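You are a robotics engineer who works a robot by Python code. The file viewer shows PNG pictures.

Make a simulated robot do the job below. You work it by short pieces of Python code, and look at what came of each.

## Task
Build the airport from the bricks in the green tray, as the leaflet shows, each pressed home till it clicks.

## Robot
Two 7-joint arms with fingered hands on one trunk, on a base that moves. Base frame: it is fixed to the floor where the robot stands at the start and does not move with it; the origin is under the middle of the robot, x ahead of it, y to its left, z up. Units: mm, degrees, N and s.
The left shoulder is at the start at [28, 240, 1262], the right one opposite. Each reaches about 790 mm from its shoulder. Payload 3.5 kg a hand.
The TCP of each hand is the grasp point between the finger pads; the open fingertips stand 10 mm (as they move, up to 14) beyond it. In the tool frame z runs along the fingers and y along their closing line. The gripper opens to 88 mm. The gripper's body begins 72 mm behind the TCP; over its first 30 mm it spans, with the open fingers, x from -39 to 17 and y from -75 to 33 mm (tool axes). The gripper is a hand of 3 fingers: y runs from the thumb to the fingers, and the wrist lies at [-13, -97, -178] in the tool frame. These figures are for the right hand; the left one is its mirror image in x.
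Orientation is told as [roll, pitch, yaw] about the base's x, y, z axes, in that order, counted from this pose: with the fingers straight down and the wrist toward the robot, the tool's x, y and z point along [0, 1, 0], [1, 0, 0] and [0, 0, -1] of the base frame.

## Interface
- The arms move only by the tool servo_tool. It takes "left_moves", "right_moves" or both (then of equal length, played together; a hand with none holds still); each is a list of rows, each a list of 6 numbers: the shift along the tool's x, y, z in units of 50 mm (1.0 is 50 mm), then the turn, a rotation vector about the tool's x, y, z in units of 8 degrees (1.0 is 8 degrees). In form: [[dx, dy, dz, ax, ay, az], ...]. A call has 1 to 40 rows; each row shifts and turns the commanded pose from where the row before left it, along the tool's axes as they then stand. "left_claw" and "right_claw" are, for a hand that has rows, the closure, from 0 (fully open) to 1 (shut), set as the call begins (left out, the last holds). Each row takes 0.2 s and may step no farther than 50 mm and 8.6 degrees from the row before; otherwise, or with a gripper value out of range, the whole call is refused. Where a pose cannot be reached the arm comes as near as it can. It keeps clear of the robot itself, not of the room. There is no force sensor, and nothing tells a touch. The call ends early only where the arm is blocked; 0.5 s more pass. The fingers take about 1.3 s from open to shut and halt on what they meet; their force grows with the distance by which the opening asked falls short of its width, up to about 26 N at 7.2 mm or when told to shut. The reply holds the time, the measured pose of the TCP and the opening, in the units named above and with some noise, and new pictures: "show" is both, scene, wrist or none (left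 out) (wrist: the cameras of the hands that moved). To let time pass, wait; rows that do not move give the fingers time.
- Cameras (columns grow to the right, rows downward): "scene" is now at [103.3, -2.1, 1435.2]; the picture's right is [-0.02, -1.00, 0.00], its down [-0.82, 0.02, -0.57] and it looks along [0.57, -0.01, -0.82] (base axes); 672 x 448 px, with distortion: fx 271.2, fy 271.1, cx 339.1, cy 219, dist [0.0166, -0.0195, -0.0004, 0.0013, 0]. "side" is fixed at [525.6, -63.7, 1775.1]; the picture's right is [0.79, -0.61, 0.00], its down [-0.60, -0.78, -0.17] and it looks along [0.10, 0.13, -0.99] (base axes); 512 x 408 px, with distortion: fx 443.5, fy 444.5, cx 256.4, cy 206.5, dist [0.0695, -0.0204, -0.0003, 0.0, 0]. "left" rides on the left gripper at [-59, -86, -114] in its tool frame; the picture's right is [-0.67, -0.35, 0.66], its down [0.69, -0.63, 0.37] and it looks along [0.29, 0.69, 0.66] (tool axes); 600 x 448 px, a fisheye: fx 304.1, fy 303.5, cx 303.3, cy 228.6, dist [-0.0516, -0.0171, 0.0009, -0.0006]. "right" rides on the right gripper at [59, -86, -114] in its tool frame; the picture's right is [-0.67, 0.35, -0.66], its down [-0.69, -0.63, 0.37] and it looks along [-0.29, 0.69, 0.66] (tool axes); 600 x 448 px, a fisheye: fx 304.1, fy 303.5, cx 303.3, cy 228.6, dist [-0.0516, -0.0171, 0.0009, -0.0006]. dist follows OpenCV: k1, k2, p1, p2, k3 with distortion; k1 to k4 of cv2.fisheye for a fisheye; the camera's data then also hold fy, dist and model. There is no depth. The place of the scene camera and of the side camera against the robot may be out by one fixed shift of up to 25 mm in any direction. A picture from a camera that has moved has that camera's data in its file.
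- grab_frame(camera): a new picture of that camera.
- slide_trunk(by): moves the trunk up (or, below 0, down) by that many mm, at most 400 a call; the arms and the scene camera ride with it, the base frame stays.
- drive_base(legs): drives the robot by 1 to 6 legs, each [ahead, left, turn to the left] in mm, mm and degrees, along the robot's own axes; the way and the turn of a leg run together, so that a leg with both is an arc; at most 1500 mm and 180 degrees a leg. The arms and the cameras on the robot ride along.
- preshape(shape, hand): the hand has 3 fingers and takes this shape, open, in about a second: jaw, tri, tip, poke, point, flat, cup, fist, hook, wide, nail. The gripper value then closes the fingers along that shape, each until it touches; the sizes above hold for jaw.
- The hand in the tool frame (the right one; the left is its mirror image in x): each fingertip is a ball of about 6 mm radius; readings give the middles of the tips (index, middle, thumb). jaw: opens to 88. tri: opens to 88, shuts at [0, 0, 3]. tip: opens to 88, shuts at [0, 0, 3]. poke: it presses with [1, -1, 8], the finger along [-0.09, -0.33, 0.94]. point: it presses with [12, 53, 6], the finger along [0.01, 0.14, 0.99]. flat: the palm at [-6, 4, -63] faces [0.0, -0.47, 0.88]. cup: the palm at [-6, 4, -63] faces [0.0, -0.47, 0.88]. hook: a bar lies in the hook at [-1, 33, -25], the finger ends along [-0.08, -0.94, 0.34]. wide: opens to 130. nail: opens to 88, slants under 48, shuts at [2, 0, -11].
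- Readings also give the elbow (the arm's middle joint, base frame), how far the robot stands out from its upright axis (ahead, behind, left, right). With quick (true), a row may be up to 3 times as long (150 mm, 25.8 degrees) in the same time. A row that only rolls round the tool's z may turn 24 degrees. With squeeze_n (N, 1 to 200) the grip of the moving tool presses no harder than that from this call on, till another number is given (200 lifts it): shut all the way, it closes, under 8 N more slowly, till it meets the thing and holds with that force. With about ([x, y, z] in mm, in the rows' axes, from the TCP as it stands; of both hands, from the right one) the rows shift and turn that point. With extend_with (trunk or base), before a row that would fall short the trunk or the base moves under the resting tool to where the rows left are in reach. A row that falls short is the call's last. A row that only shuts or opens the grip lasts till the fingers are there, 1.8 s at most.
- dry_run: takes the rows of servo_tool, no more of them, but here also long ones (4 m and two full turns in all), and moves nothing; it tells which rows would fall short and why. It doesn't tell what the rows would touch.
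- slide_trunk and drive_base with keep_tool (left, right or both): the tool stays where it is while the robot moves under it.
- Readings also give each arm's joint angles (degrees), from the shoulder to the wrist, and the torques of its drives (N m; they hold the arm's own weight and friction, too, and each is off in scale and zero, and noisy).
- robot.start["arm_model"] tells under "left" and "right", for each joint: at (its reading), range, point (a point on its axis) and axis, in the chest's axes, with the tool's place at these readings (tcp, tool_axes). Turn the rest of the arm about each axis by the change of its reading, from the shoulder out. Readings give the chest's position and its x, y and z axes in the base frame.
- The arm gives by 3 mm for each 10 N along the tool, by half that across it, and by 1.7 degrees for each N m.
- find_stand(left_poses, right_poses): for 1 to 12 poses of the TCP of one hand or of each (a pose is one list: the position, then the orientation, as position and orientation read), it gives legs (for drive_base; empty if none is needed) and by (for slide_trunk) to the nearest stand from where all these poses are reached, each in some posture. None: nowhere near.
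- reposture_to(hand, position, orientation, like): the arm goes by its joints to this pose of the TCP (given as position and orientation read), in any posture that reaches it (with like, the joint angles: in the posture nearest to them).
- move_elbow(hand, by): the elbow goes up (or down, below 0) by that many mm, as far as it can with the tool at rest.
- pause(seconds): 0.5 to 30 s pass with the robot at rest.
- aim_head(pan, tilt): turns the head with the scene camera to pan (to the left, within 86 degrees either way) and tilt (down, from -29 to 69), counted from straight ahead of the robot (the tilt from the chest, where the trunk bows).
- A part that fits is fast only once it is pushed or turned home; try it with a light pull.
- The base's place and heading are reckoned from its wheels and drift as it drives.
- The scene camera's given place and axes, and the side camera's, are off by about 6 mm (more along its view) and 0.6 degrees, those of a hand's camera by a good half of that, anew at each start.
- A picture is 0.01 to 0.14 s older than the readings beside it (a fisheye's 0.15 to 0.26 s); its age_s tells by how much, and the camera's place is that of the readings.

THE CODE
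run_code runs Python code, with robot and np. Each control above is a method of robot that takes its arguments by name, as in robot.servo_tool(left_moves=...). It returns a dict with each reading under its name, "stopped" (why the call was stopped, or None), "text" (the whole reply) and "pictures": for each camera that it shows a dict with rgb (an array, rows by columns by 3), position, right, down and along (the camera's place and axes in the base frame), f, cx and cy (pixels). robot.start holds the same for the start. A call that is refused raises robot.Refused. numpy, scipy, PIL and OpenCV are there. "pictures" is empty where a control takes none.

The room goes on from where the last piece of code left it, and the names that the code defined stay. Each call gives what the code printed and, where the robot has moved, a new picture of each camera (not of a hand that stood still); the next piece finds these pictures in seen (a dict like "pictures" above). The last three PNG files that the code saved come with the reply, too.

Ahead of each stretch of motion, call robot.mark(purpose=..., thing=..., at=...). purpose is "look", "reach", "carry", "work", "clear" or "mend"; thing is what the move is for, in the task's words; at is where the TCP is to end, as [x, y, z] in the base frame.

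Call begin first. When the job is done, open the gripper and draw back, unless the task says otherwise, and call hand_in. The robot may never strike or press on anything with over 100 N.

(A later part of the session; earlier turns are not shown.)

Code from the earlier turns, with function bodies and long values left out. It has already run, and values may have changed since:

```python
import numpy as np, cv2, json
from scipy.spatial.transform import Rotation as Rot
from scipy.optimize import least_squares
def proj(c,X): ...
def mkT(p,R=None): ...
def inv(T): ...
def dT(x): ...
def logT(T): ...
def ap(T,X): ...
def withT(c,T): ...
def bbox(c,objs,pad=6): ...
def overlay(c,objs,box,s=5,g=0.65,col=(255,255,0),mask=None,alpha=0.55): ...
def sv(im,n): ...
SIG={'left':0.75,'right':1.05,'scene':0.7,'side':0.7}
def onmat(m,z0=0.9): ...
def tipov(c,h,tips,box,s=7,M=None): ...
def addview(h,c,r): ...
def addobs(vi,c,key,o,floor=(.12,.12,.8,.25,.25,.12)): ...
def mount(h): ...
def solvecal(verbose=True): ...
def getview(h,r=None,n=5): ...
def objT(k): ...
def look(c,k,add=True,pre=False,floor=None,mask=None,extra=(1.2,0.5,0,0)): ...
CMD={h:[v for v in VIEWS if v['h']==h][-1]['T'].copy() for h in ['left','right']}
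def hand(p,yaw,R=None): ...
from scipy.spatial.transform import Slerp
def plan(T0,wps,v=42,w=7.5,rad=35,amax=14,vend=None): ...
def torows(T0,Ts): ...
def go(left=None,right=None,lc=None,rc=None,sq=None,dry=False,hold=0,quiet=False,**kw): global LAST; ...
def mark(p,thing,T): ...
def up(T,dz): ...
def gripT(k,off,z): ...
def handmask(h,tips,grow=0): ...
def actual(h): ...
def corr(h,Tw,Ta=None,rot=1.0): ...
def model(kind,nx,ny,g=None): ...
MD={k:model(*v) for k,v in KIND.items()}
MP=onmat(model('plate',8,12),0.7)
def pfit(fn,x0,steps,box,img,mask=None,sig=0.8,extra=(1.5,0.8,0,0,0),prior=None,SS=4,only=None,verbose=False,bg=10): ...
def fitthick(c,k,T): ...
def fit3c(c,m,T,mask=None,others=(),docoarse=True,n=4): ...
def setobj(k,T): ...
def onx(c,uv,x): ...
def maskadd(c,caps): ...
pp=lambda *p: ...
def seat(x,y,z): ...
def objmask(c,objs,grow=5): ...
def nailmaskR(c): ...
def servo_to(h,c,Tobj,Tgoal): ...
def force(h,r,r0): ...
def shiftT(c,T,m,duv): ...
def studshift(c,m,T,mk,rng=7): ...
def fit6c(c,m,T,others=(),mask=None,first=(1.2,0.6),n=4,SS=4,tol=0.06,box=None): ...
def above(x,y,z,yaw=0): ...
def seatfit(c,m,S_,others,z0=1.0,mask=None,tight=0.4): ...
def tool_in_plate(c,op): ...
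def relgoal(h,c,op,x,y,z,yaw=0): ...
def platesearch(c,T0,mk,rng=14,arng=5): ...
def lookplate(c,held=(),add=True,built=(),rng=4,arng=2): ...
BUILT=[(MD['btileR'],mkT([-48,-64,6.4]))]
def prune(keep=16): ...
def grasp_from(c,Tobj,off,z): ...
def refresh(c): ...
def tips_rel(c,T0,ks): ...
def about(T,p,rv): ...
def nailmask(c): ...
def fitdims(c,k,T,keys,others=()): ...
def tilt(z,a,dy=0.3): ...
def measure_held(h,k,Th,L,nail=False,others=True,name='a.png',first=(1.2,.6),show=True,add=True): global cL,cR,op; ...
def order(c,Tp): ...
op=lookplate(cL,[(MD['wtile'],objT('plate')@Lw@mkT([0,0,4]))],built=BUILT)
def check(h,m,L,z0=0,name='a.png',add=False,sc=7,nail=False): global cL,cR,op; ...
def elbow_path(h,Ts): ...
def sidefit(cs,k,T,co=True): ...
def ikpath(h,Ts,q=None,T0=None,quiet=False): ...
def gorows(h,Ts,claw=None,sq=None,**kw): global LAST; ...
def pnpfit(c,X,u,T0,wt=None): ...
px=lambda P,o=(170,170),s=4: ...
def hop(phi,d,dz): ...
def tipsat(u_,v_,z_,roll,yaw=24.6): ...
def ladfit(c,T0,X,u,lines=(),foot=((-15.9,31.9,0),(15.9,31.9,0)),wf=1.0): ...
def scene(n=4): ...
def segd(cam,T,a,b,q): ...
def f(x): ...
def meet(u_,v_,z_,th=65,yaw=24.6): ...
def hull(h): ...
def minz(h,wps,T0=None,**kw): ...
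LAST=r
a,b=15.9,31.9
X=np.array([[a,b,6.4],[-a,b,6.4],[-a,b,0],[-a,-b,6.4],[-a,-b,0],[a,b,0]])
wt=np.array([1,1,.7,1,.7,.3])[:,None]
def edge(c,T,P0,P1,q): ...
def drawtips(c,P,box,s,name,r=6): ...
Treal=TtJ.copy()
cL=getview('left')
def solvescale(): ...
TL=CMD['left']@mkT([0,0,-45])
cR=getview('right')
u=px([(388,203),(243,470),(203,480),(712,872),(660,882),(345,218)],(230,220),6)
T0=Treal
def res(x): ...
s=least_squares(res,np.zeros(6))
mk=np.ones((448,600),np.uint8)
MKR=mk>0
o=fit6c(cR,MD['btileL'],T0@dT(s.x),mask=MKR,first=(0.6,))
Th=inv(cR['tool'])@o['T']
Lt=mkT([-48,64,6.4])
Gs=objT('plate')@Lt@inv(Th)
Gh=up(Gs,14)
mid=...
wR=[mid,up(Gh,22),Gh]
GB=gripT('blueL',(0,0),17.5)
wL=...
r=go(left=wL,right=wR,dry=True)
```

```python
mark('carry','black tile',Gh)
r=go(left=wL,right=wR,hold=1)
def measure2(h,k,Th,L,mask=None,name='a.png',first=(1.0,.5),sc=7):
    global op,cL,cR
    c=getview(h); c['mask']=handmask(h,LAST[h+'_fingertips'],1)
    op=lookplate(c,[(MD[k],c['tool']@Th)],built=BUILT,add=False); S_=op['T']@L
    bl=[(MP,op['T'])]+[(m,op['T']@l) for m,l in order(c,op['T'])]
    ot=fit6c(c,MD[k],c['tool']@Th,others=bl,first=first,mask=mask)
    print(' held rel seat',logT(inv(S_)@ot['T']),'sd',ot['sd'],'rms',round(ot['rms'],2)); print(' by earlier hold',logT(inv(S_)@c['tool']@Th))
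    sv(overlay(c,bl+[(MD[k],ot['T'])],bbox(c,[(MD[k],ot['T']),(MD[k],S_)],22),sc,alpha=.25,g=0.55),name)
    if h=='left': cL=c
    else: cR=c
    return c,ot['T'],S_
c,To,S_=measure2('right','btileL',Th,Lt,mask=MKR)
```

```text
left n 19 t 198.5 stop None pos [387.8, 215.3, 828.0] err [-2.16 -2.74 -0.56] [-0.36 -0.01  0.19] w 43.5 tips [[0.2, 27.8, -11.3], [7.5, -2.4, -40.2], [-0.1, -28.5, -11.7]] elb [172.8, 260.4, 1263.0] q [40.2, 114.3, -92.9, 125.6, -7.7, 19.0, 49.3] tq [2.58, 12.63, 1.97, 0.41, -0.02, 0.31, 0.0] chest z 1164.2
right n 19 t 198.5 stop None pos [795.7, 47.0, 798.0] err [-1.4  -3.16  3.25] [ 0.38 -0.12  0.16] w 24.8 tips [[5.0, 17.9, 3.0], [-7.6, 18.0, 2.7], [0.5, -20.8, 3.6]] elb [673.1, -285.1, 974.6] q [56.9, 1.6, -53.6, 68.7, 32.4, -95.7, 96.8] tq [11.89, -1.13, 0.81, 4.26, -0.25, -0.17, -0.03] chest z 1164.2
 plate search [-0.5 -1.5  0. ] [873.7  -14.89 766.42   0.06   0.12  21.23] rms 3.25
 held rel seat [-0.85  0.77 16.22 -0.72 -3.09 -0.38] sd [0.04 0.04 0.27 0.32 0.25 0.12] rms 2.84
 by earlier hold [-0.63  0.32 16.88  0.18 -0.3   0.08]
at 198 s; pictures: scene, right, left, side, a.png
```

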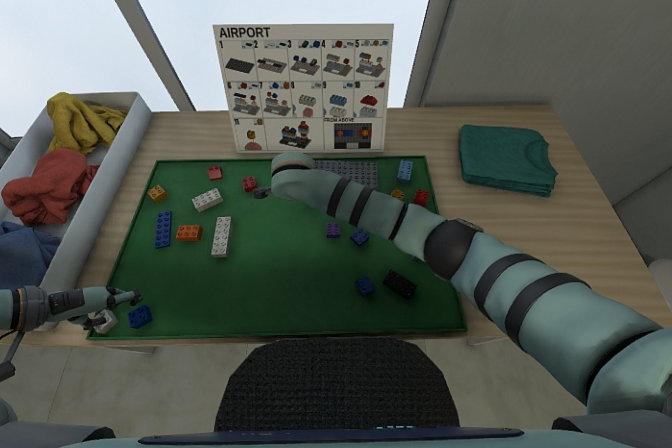

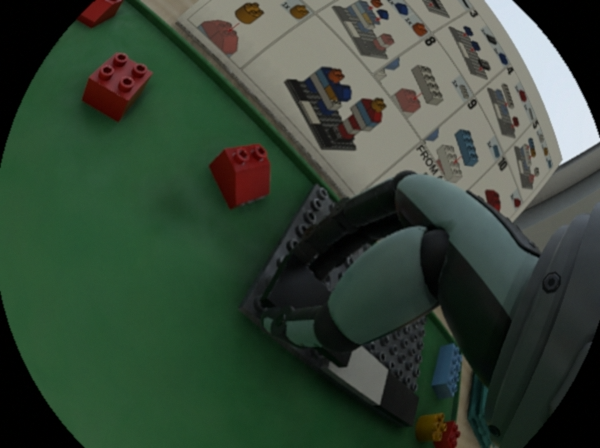

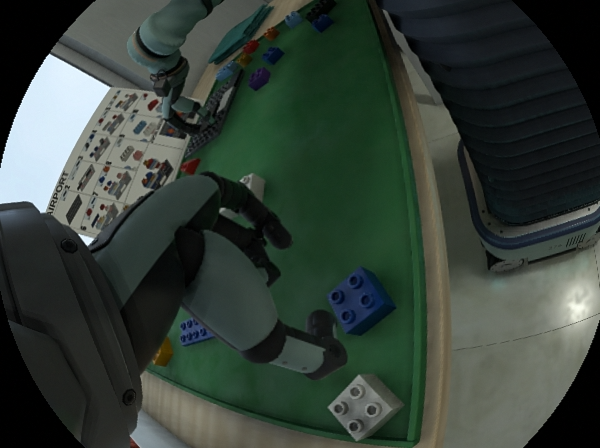

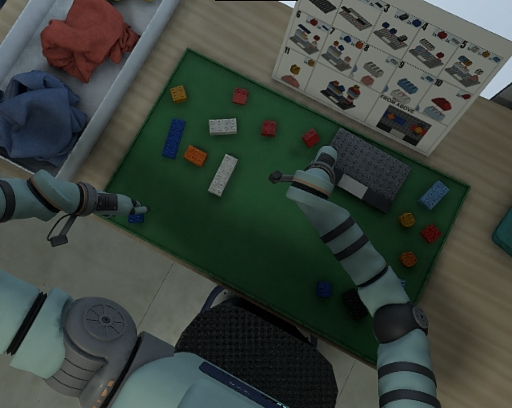

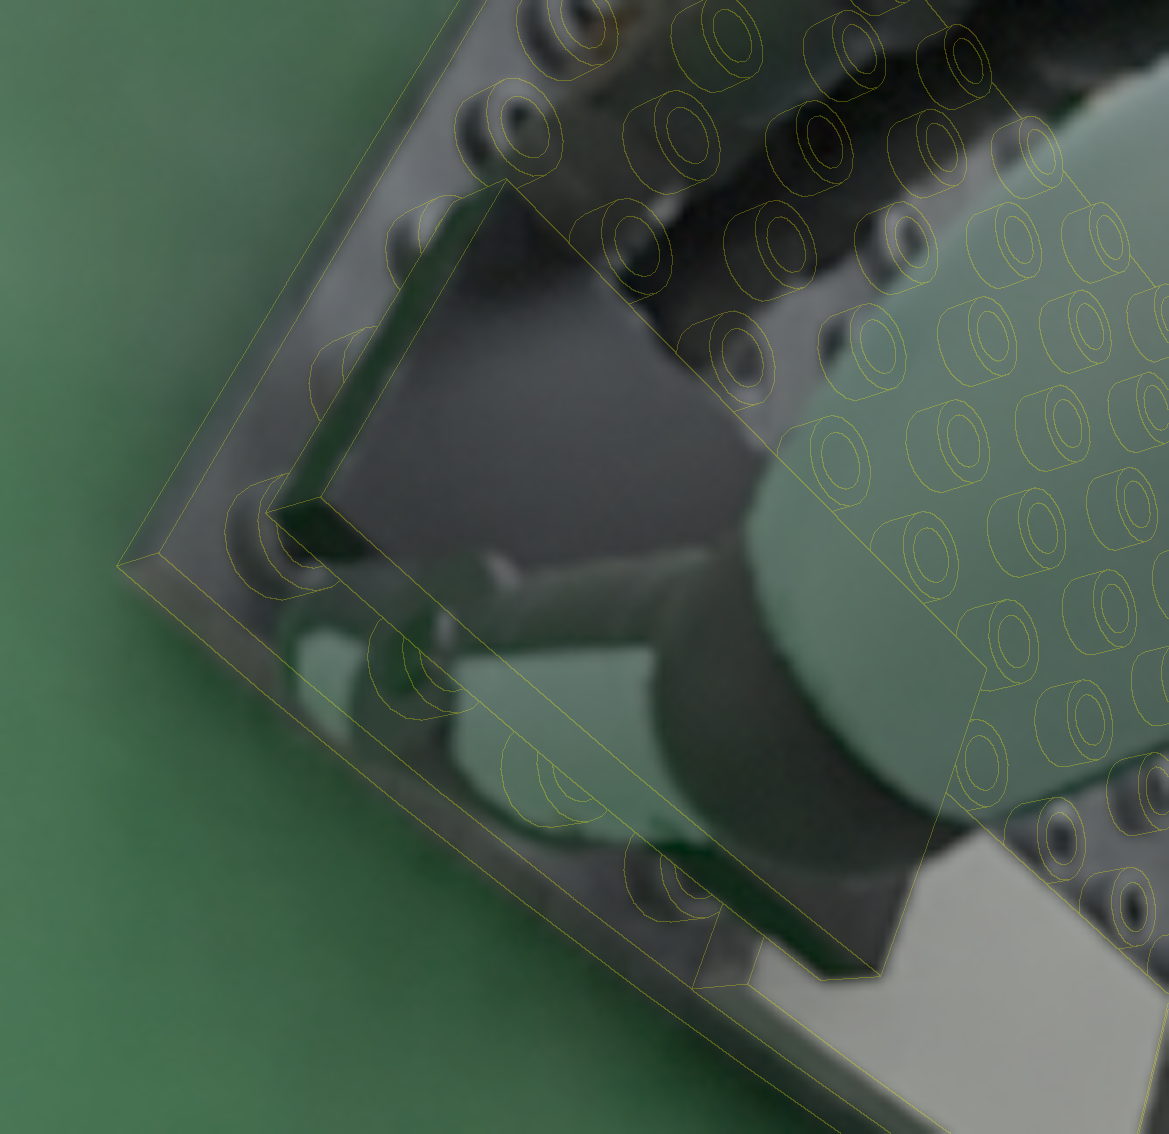

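```python
To2=To@dT([0,0,0,0.3,0.7,0])
G=servo_to('right',c,To2,S_@mkT([0,0.3,7.0]))
mark('carry','black tile',G)
r=go(right=[G],amax=6,hold=1)
Th=inv(c['tool'])@To2
c,To,S_=measure2('right','btileL',Th,Lt,mask=MKR,first=(0.5,))
```

```text
right n 4 t 199.3 stop None pos [797.1, 47.4, 787.8] err [-1.18 -2.66  2.09] [ 0.06 -0.34 -0.2 ] w 24.8 tips [[5.0, 17.9, 3.0], [-7.6, 18.0, 2.7], [0.5, -20.8, 3.6]] elb [676.7, -283.3, 979.0] q [58.0, 1.6, -54.3, 65.8, 34.7, -93.7, 96.1] tq [12.2, -1.22, 0.86, 4.27, -0.27, -0.19, -0.07] chest z 1164.6
 plate search [-1.5  -0.5   0.25] [874.7  -14.68 764.79  -0.2    0.05  21.11] rms 3.42
 held rel seat [-1.4   0.33  7.95 -0.68 -0.25 -0.68] sd [0.04 0.04 0.27 0.3  0.25 0.14] rms 2.68
 by earlier hold [-1.35  0.5   8.36 -0.06 -0.08 -0.27]
at 199 s; pictures: scene, right, side, a.png
```

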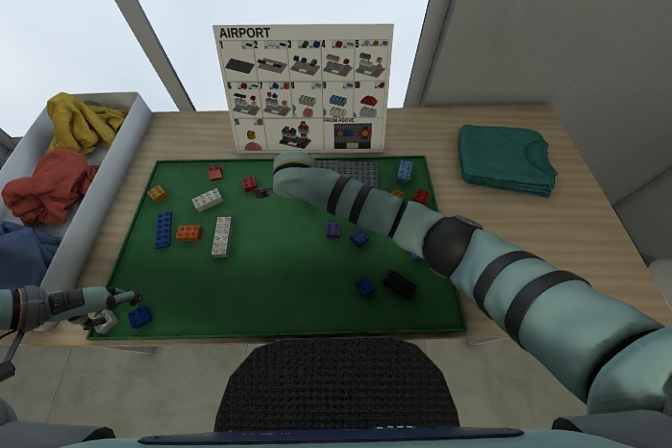

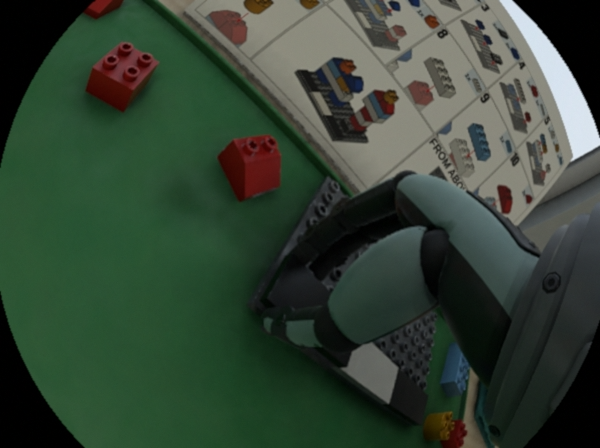

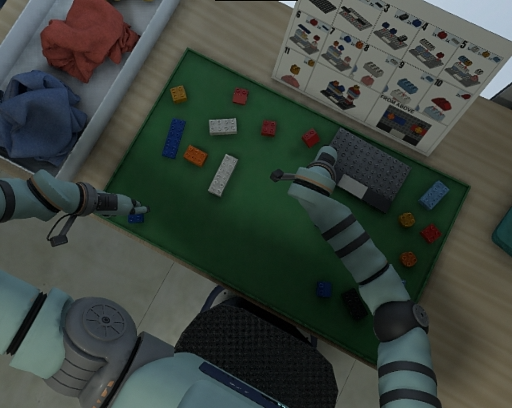

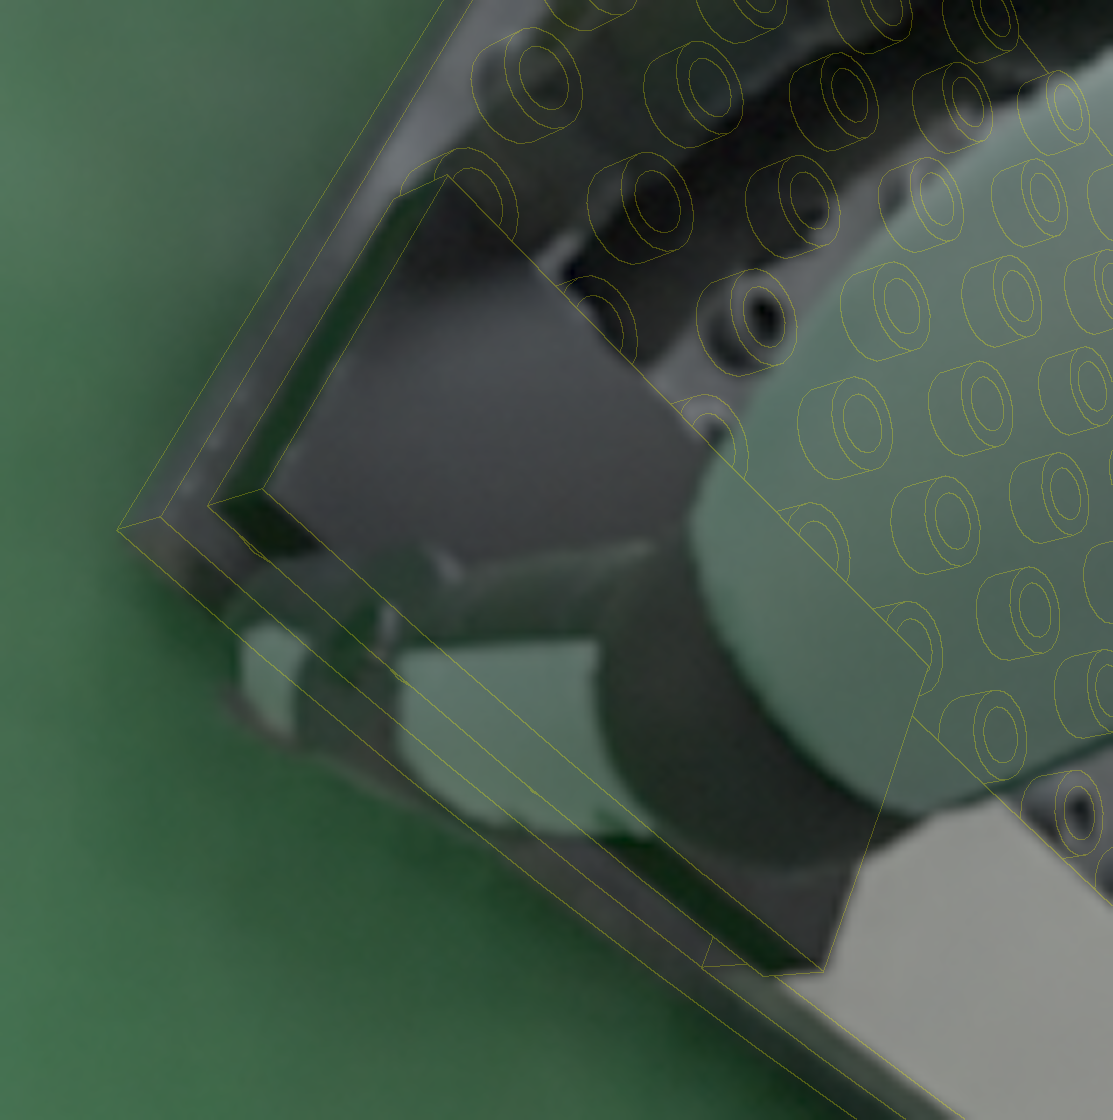

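```python
print(op['sd'],op['last'],op['rms'])
mk=c['mask']&objmask(c,[(MD['btileL'],To)]+[(m,op['T']@l) for m,l in BUILT],5)
d=c['position']-S_[:3,3]; d/=np.linalg.norm(d); print('ray',op['T'][:3,:3].T@d)
for k in (-2,2):
    T=op['T'].copy(); T[:3,3]+=k*d
    o=fit6c(c,MP,T,mask=mk,first=(0.8,),n=6,SS=4,tol=0.02); print(k,logT(inv(o['T']@Lt)@To),o['rms'],o['sd'])
sv(overlay(c,[(MP,op['T'])]+[(m,op['T']@l) for m,l in BUILT]+[(MD['btileL'],To)],(230,160,450,440),4,alpha=.3,g=0.5,mask=mk),'a.png')
```

```text
[0.06 0.03 0.15 0.08 0.08 0.05] [ 0.03 -0.02  0.04 -0.02 -0.06  0.01] 3.4242874054964165
ray [-0.5   0.48  0.72]
-2 [-1.22  0.39  7.8  -0.73 -0.27 -0.76] 3.3191570341912833 [0.05 0.03 0.15 0.08 0.07 0.04]
2 [-1.29  0.39  7.82 -0.72 -0.3  -0.73] 3.3208350651658027 [0.05 0.03 0.15 0.08 0.07 0.04]
at 199 s; pictures: a.png
```

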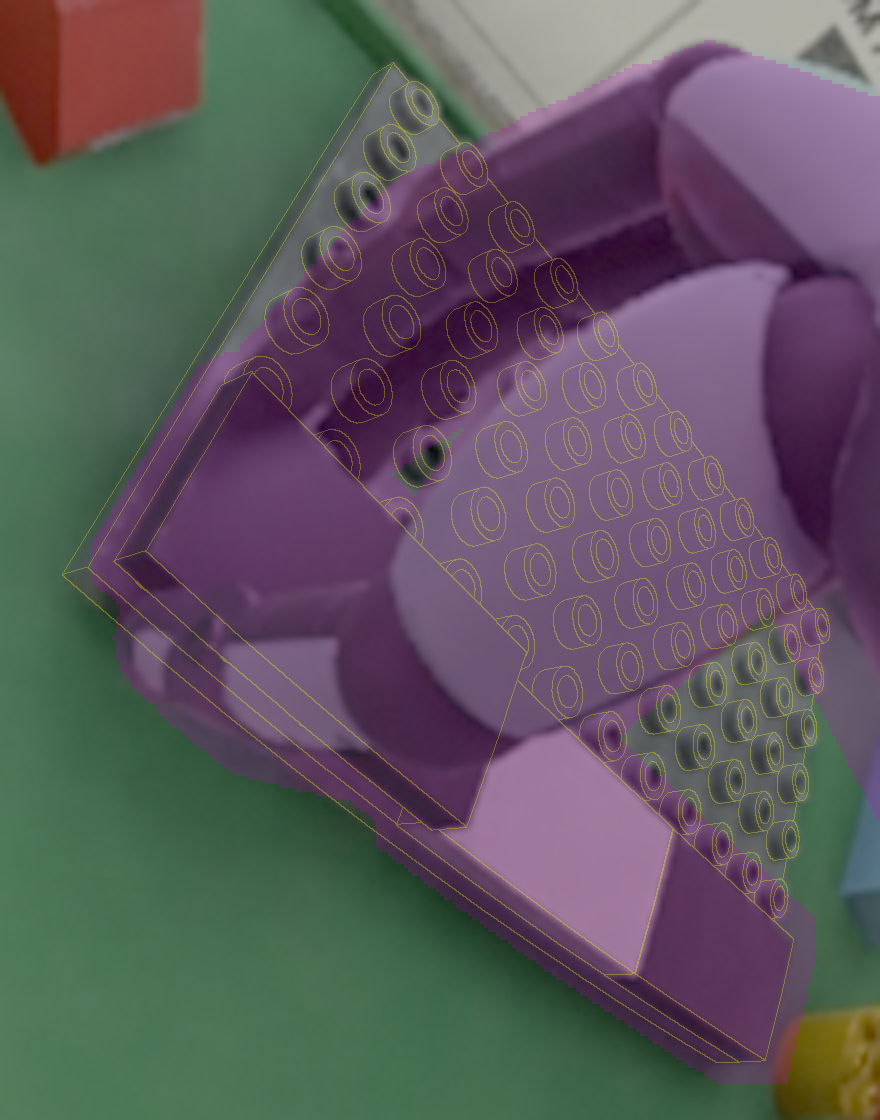

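```python
G=servo_to('right',c,To,S_@dT([0.1,0.3,6.9,-0.3,0,-0.15]))
mark('carry','black tile',G)
r=go(right=[G],amax=6,hold=1)
Th=inv(c['tool'])@To
c,To,S_=measure2('right','btileL',Th,Lt,mask=MKR,first=(0.5,))
```

```text
right n 2 t 199.8 stop None pos [798.3, 48.8, 786.7] err [-1.26 -1.65  1.9 ] [-0.1   0.09 -0.23] w 24.8 tips [[5.0, 17.9, 3.0], [-7.6, 18.0, 2.7], [0.5, -20.8, 3.6]] elb [674.9, -284.5, 983.1] q [58.2, 1.8, -54.1, 65.3, 35.3, -92.5, 94.9] tq [12.79, -1.22, 0.9, 4.27, -0.24, -0.18, -0.01] chest z 1164.6
 plate search [ 1.   -1.5   0.25] [875.33 -13.95 765.84  -0.03   0.14  21.31] rms 3.46
 held rel seat [ 0.26  0.69  5.57 -0.63  0.46 -0.35] sd [0.04 0.03 0.24 0.24 0.22 0.11] rms 2.43
 by earlier hold [ 0.25  0.7   5.69 -0.45  0.32 -0.39]
at 200 s; pictures: scene, side, a.png
```

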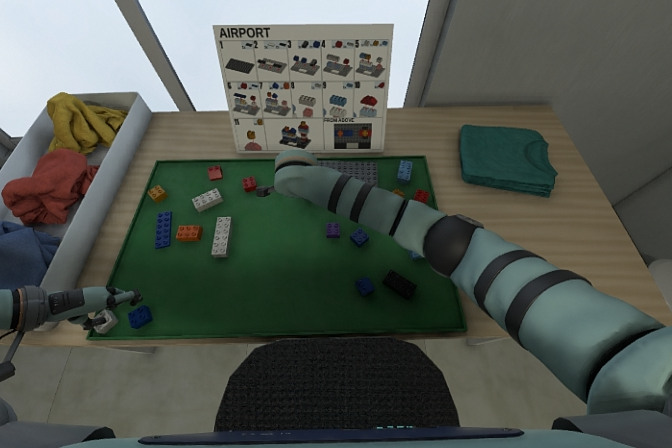

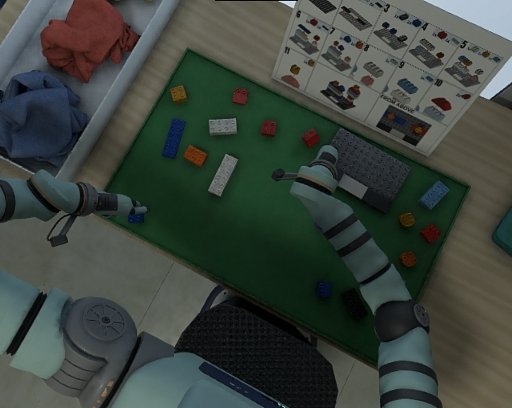

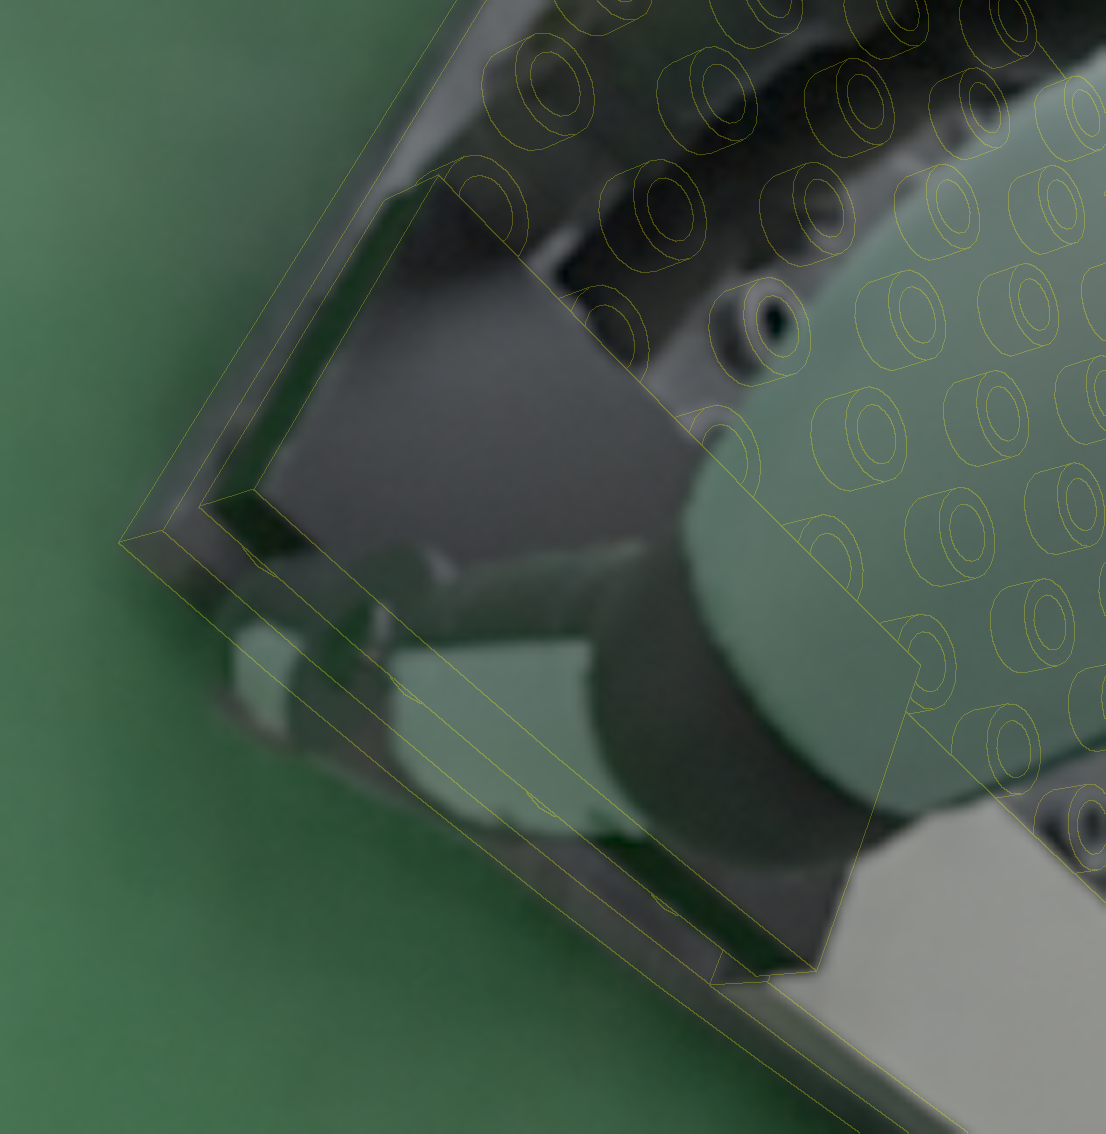

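```python
G0=CMD['right']; Gp=relgoal('right',c,op,-50,64+2,12.8+8.5+9)
mark('clear','black tile',Gp)
r=gorows('right',[up(G0,1.2),up(G0,1.5),up(G0,6),up(G0,14)]+plan(up(G0,14),[Gp],amax=10)+[Gp],claw=0.57,sq=200)
o=check('right',MD['btileL'],Lt,z0=3)
```

```text
right t 201.6 stop None pos [803.3, 28.2, 798.4] err [-2.06 -1.88  5.06] w 36.4 tips [[5.2, 24.8, 2.7], [-8.8, 24.9, 3.7], [0.0, -26.1, 2.5]] tq [12.17, -1.03, 0.97, 4.03, -0.12, -0.16, -0.07]
 PLATE MOVED [-0.78 -2.9   1.49  0.16  0.12  0.14]
 plate search [ 1.  -3.5  0. ] [874.16 -16.2  767.55   0.14   0.15  21.27] rms 4.43
 tips rel seat [ 23.24   8.18  22.15  23.38  -5.82  21.13 -27.65   2.84  22.14]
 rel seat [ 0.11  0.13  3.62 -2.51  1.13 -0.93] sd [0.11 0.09 0.16 0.35 0.24 0.22] rms 2.62
at 202 s; pictures: scene, right, side, a.png
```

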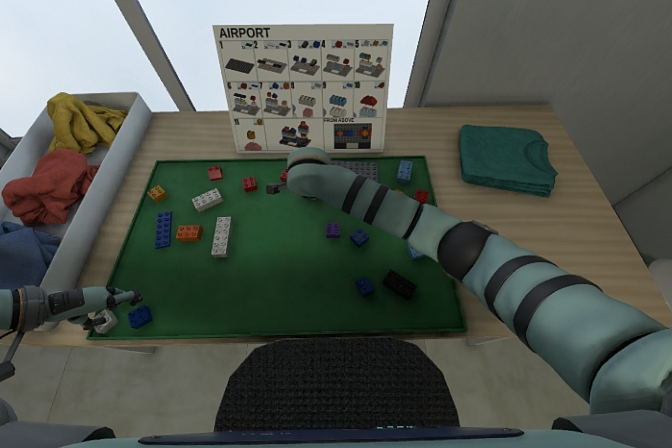

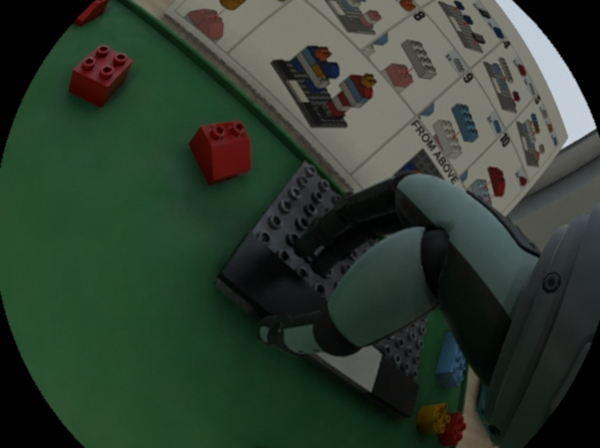

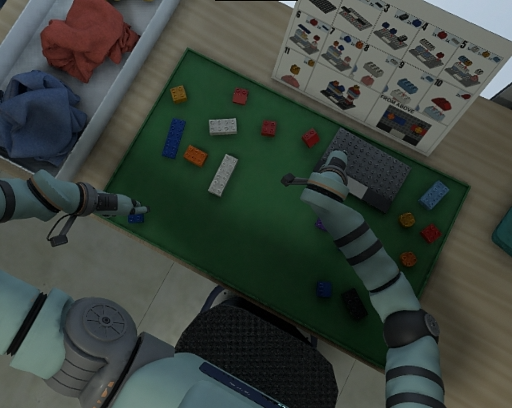

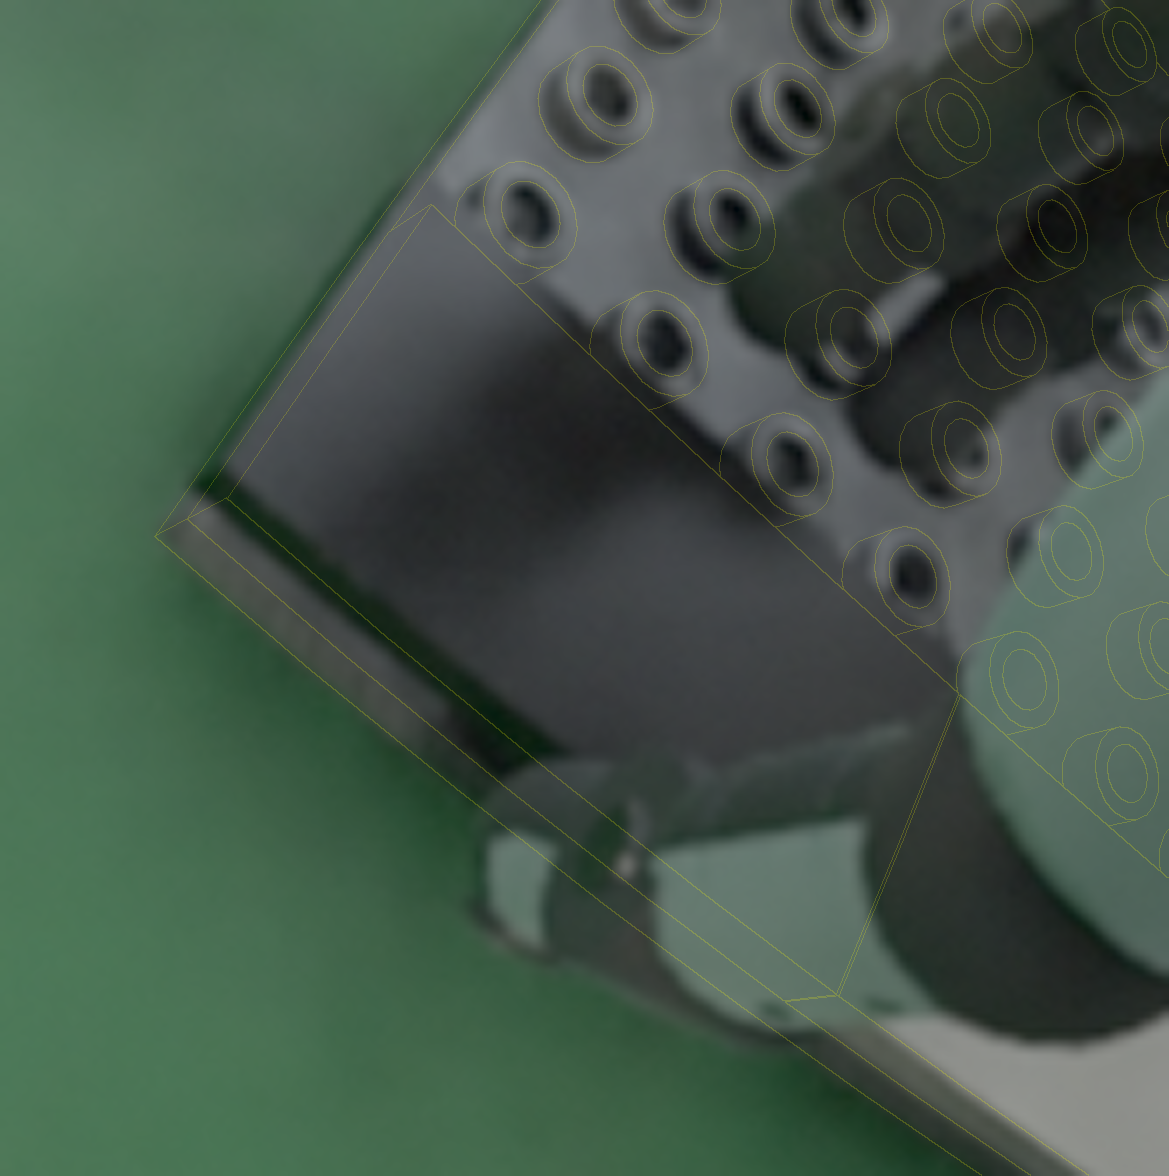

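```python
c=cR; S_=op['T']@Lt
bl=[(MP,op['T'])]+[(m,op['T']@l) for m,l in BUILT]
o2=fit6c(c,MD['btileL'],o['T'],others=bl,first=(0.6,)); print(logT(inv(S_)@o2['T']),o2['sd'],o2['rms'])
sv(overlay(c,bl+[(MD['btileL'],o2['T'])],(210,220,350,370),7,alpha=.2,g=0.5),'a.png')
cl=getview('left'); cl2=withT(cl,cl['tool']@mount('left'))
bx=bbox(cl,[(MD['btileL'],S_)],25); sv(overlay(cl,bl+[(MD['btileL'],o2['T'])],bx,10,alpha=.12,g=0.5),'b.png')
```

```text
[ 4.03  0.16 -1.89 -3.6  -3.4  -1.18] [0.12 0.08 0.66 0.42 0.44 0.18] 2.2922753696849
at 202 s; pictures: a.png, b.png
```

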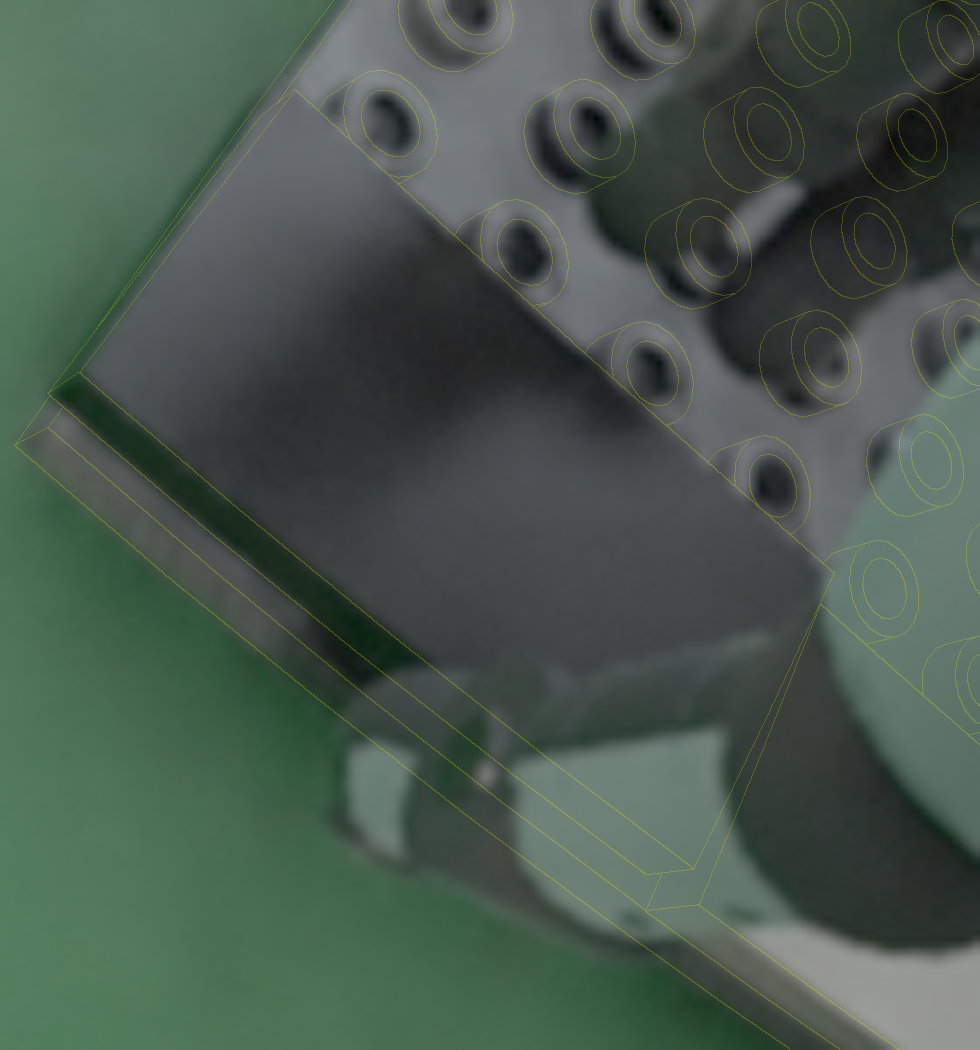

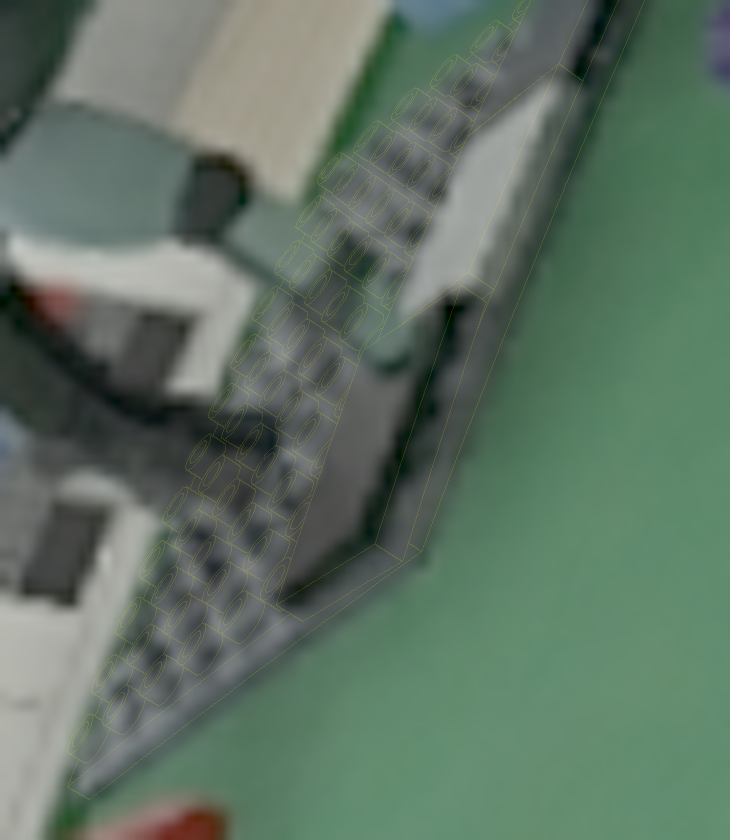

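```python
def fitrest(c,m,S_,pre,z0,sz=.3,st=.5,post=()):
    box=bbox(c,[(m,S_@mkT([0,0,z0]))],9); Lh=8*max(m['nx'],m['ny']); ax=np.degrees(.4/(8*m['ny'])); ay=np.degrees(.4/(8*m['nx'])); f=lambda x:S_@dT(x)
    o=pfit(lambda x:(c,pre+[(m,f(x))]+list(post)),[0,0,z0,0,0,0],[.3,.3,.4,ax*1.3,ay*1.3,np.degrees(.4/Lh)],box,c['rgb'],c['mask'],SIG[c['h']],(1.5,1,.5,0,0,0),only=[len(pre)],prior=([0,0,z0,0,0,0],[4,4,sz,st,st,4]))
    o['T']=f(o['x']); print(' rest',z0,o['x'],'sd',o['sd'],'rms',round(o['rms'],2)); return o
for z0 in (2.5,4.3): o3=fitrest(c,MD['btileL'],S_,bl,z0,.1,.15)
sv(overlay(c,bl+[(MD['btileL'],o3['T'])],(210,220,350,370),7,alpha=.2,g=0.5),'a.png')
```

```text
rest 2.5 [ 0.93  1.18  2.38 -0.18  0.03  0.28] sd [0.07 0.08 0.09 0.14 0.12 0.14] rms 2.35
 rest 4.3 [-0.23  1.67  3.99 -0.2   0.4  -0.06] sd [0.08 0.08 0.09 0.14 0.12 0.14] rms 2.55
at 202 s; pictures: a.png
```

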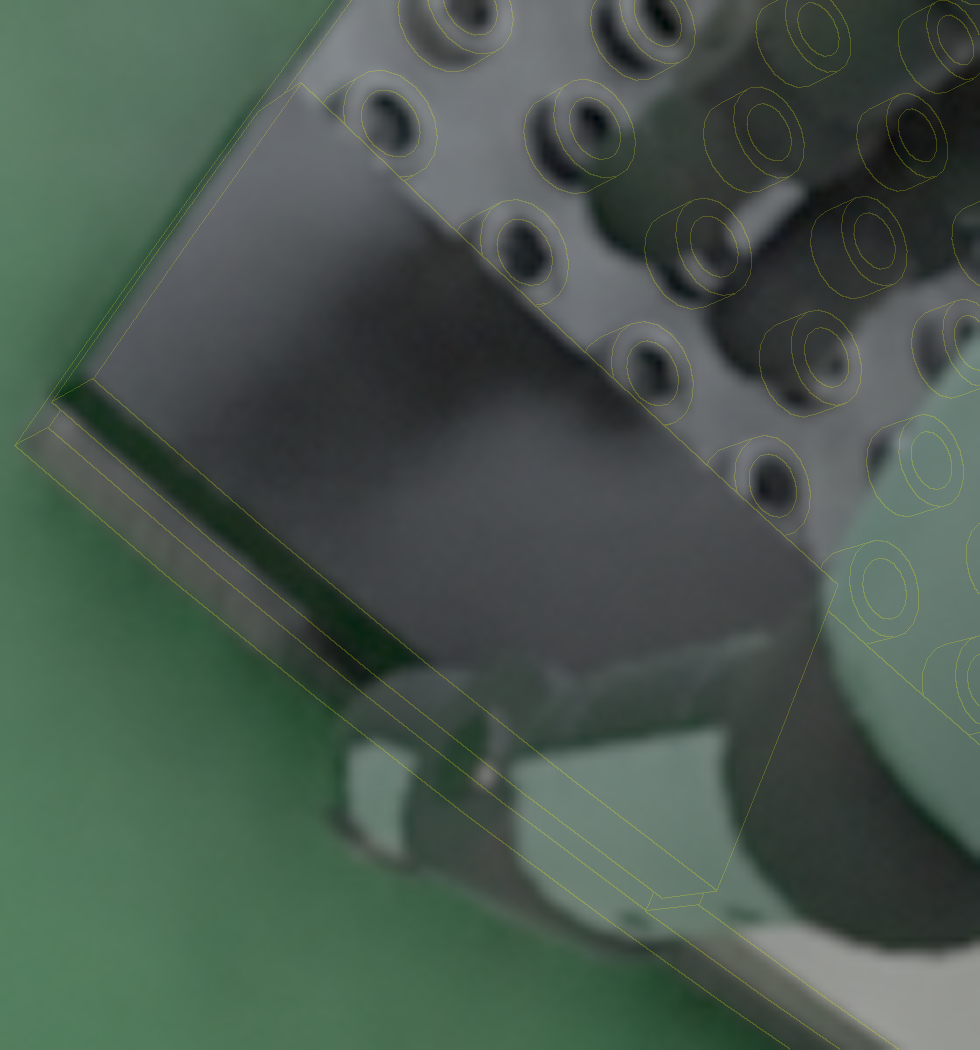

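```python
g=lambda y,z:relgoal('right',c,op,-49,y,z)
r0=LAST
mark('work','black tile',g(65,7.3))
r=gorows('right',[g(67.5,33),g(67.5,33),g(67.5,30),g(67,27),g(66,25),g(65.3,23),g(65.3,19),g(65.3,14),g(65.3,9),g(65.3,7.3),g(65.3,7.3)],claw=0.92)
print(force('right',r,r0))
o=check('right',MD['btileL'],Lt,z0=1)
```

```text
right t 203.8 stop None pos [805.7, 29.4, 786.7] err [-0.69  0.57 17.21] w 8.2 tips [[4.5, 7.0, 2.9], [-9.3, 8.4, 3.5], [0.0, -9.2, 2.6]] tq [-3.95, 0.35, -3.72, -4.95, 3.31, -0.26, -0.3]
[ 1.77 -0.53 32.45]
 plate search [0.5 2.  0. ] [874.59 -14.05 765.73  -0.05   0.21  21.17] rms 4.56
 tips rel seat [ 6.57  6.17 12.21  8.05 -7.62 11.54 -9.61  1.58 12.26]
 rel seat [ 0.07  0.16  0.47 -9.72  6.18 -0.59] sd [0.12 0.11 0.26 0.55 0.49 0.26] rms 2.91
at 204 s; pictures: scene, right, side, a.png
```

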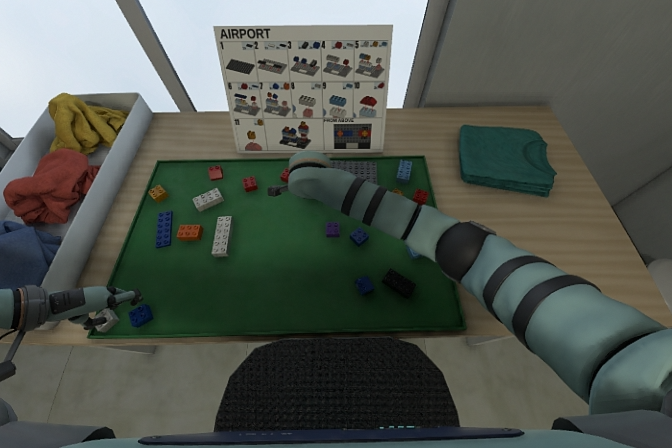

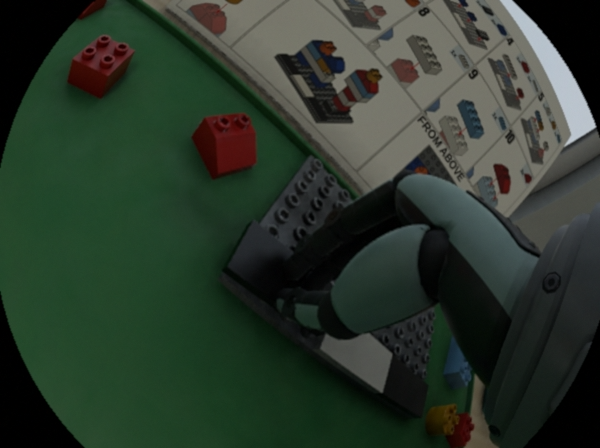

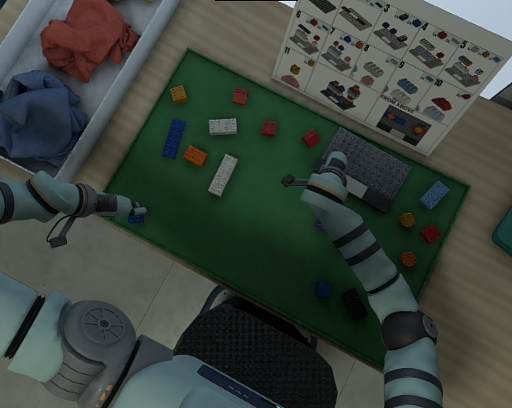

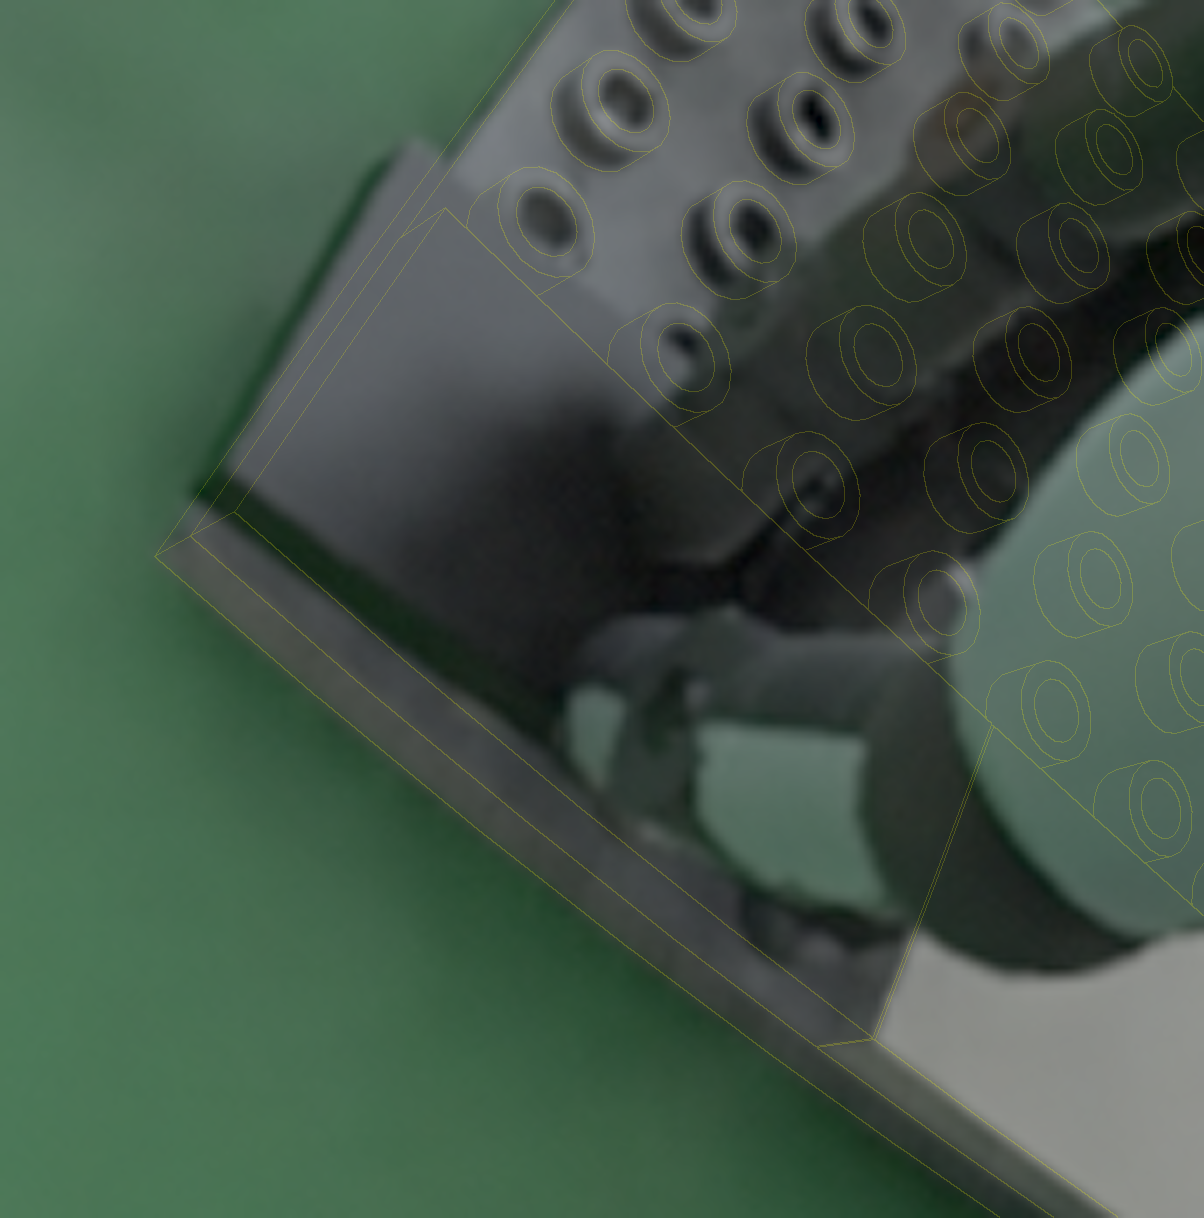

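```python
c=cR; S_=op['T']@Lt; bl=[(MP,op['T'])]+[(m,op['T']@l) for m,l in BUILT]
def fitrest(c,m,S_,pre,x0,sz=.3,st=.5,post=()):
    x0=np.array(x0,float); box=bbox(c,[(m,S_@dT(x0))],9); Lh=8*max(m['nx'],m['ny']); ax=np.degrees(.4/(8*m['ny'])); ay=np.degrees(.4/(8*m['nx'])); f=lambda x:S_@dT(x)
    o=pfit(lambda x:(c,pre+[(m,f(x))]+list(post)),x0,[.3,.3,.4,ax*1.3,ay*1.3,np.degrees(.4/Lh)],box,c['rgb'],c['mask'],SIG[c['h']],(1.5,1,.5,0,0,0),only=[len(pre)],prior=(x0,[4,4,sz,st,st,4]))
    o['T']=f(o['x']); print(' rest',o['x'],'sd',o['sd'],'rms',round(o['rms'],2)); return o
o3=fitrest(c,MD['btileL'],S_,bl,[3,4,4.3,0,0,6],.2,.5)
sv(overlay(c,bl+[(MD['btileL'],o3['T'])],(205,210,345,360),7,alpha=.2,g=0.5),'a.png')
cl=getview('left'); bx=bbox(cl,[(MD['btileL'],S_)],18); sv(overlay(cl,bl+[(MD['btileL'],o3['T'])],bx,14,alpha=.12,g=0.5),'b.png')
```

```text
rest [ 3.22  4.51  4.08 -1.78 -0.19  5.51] sd [0.15 0.06 0.18 0.26 0.23 0.11] rms 2.01
at 204 s; pictures: a.png, b.png
```

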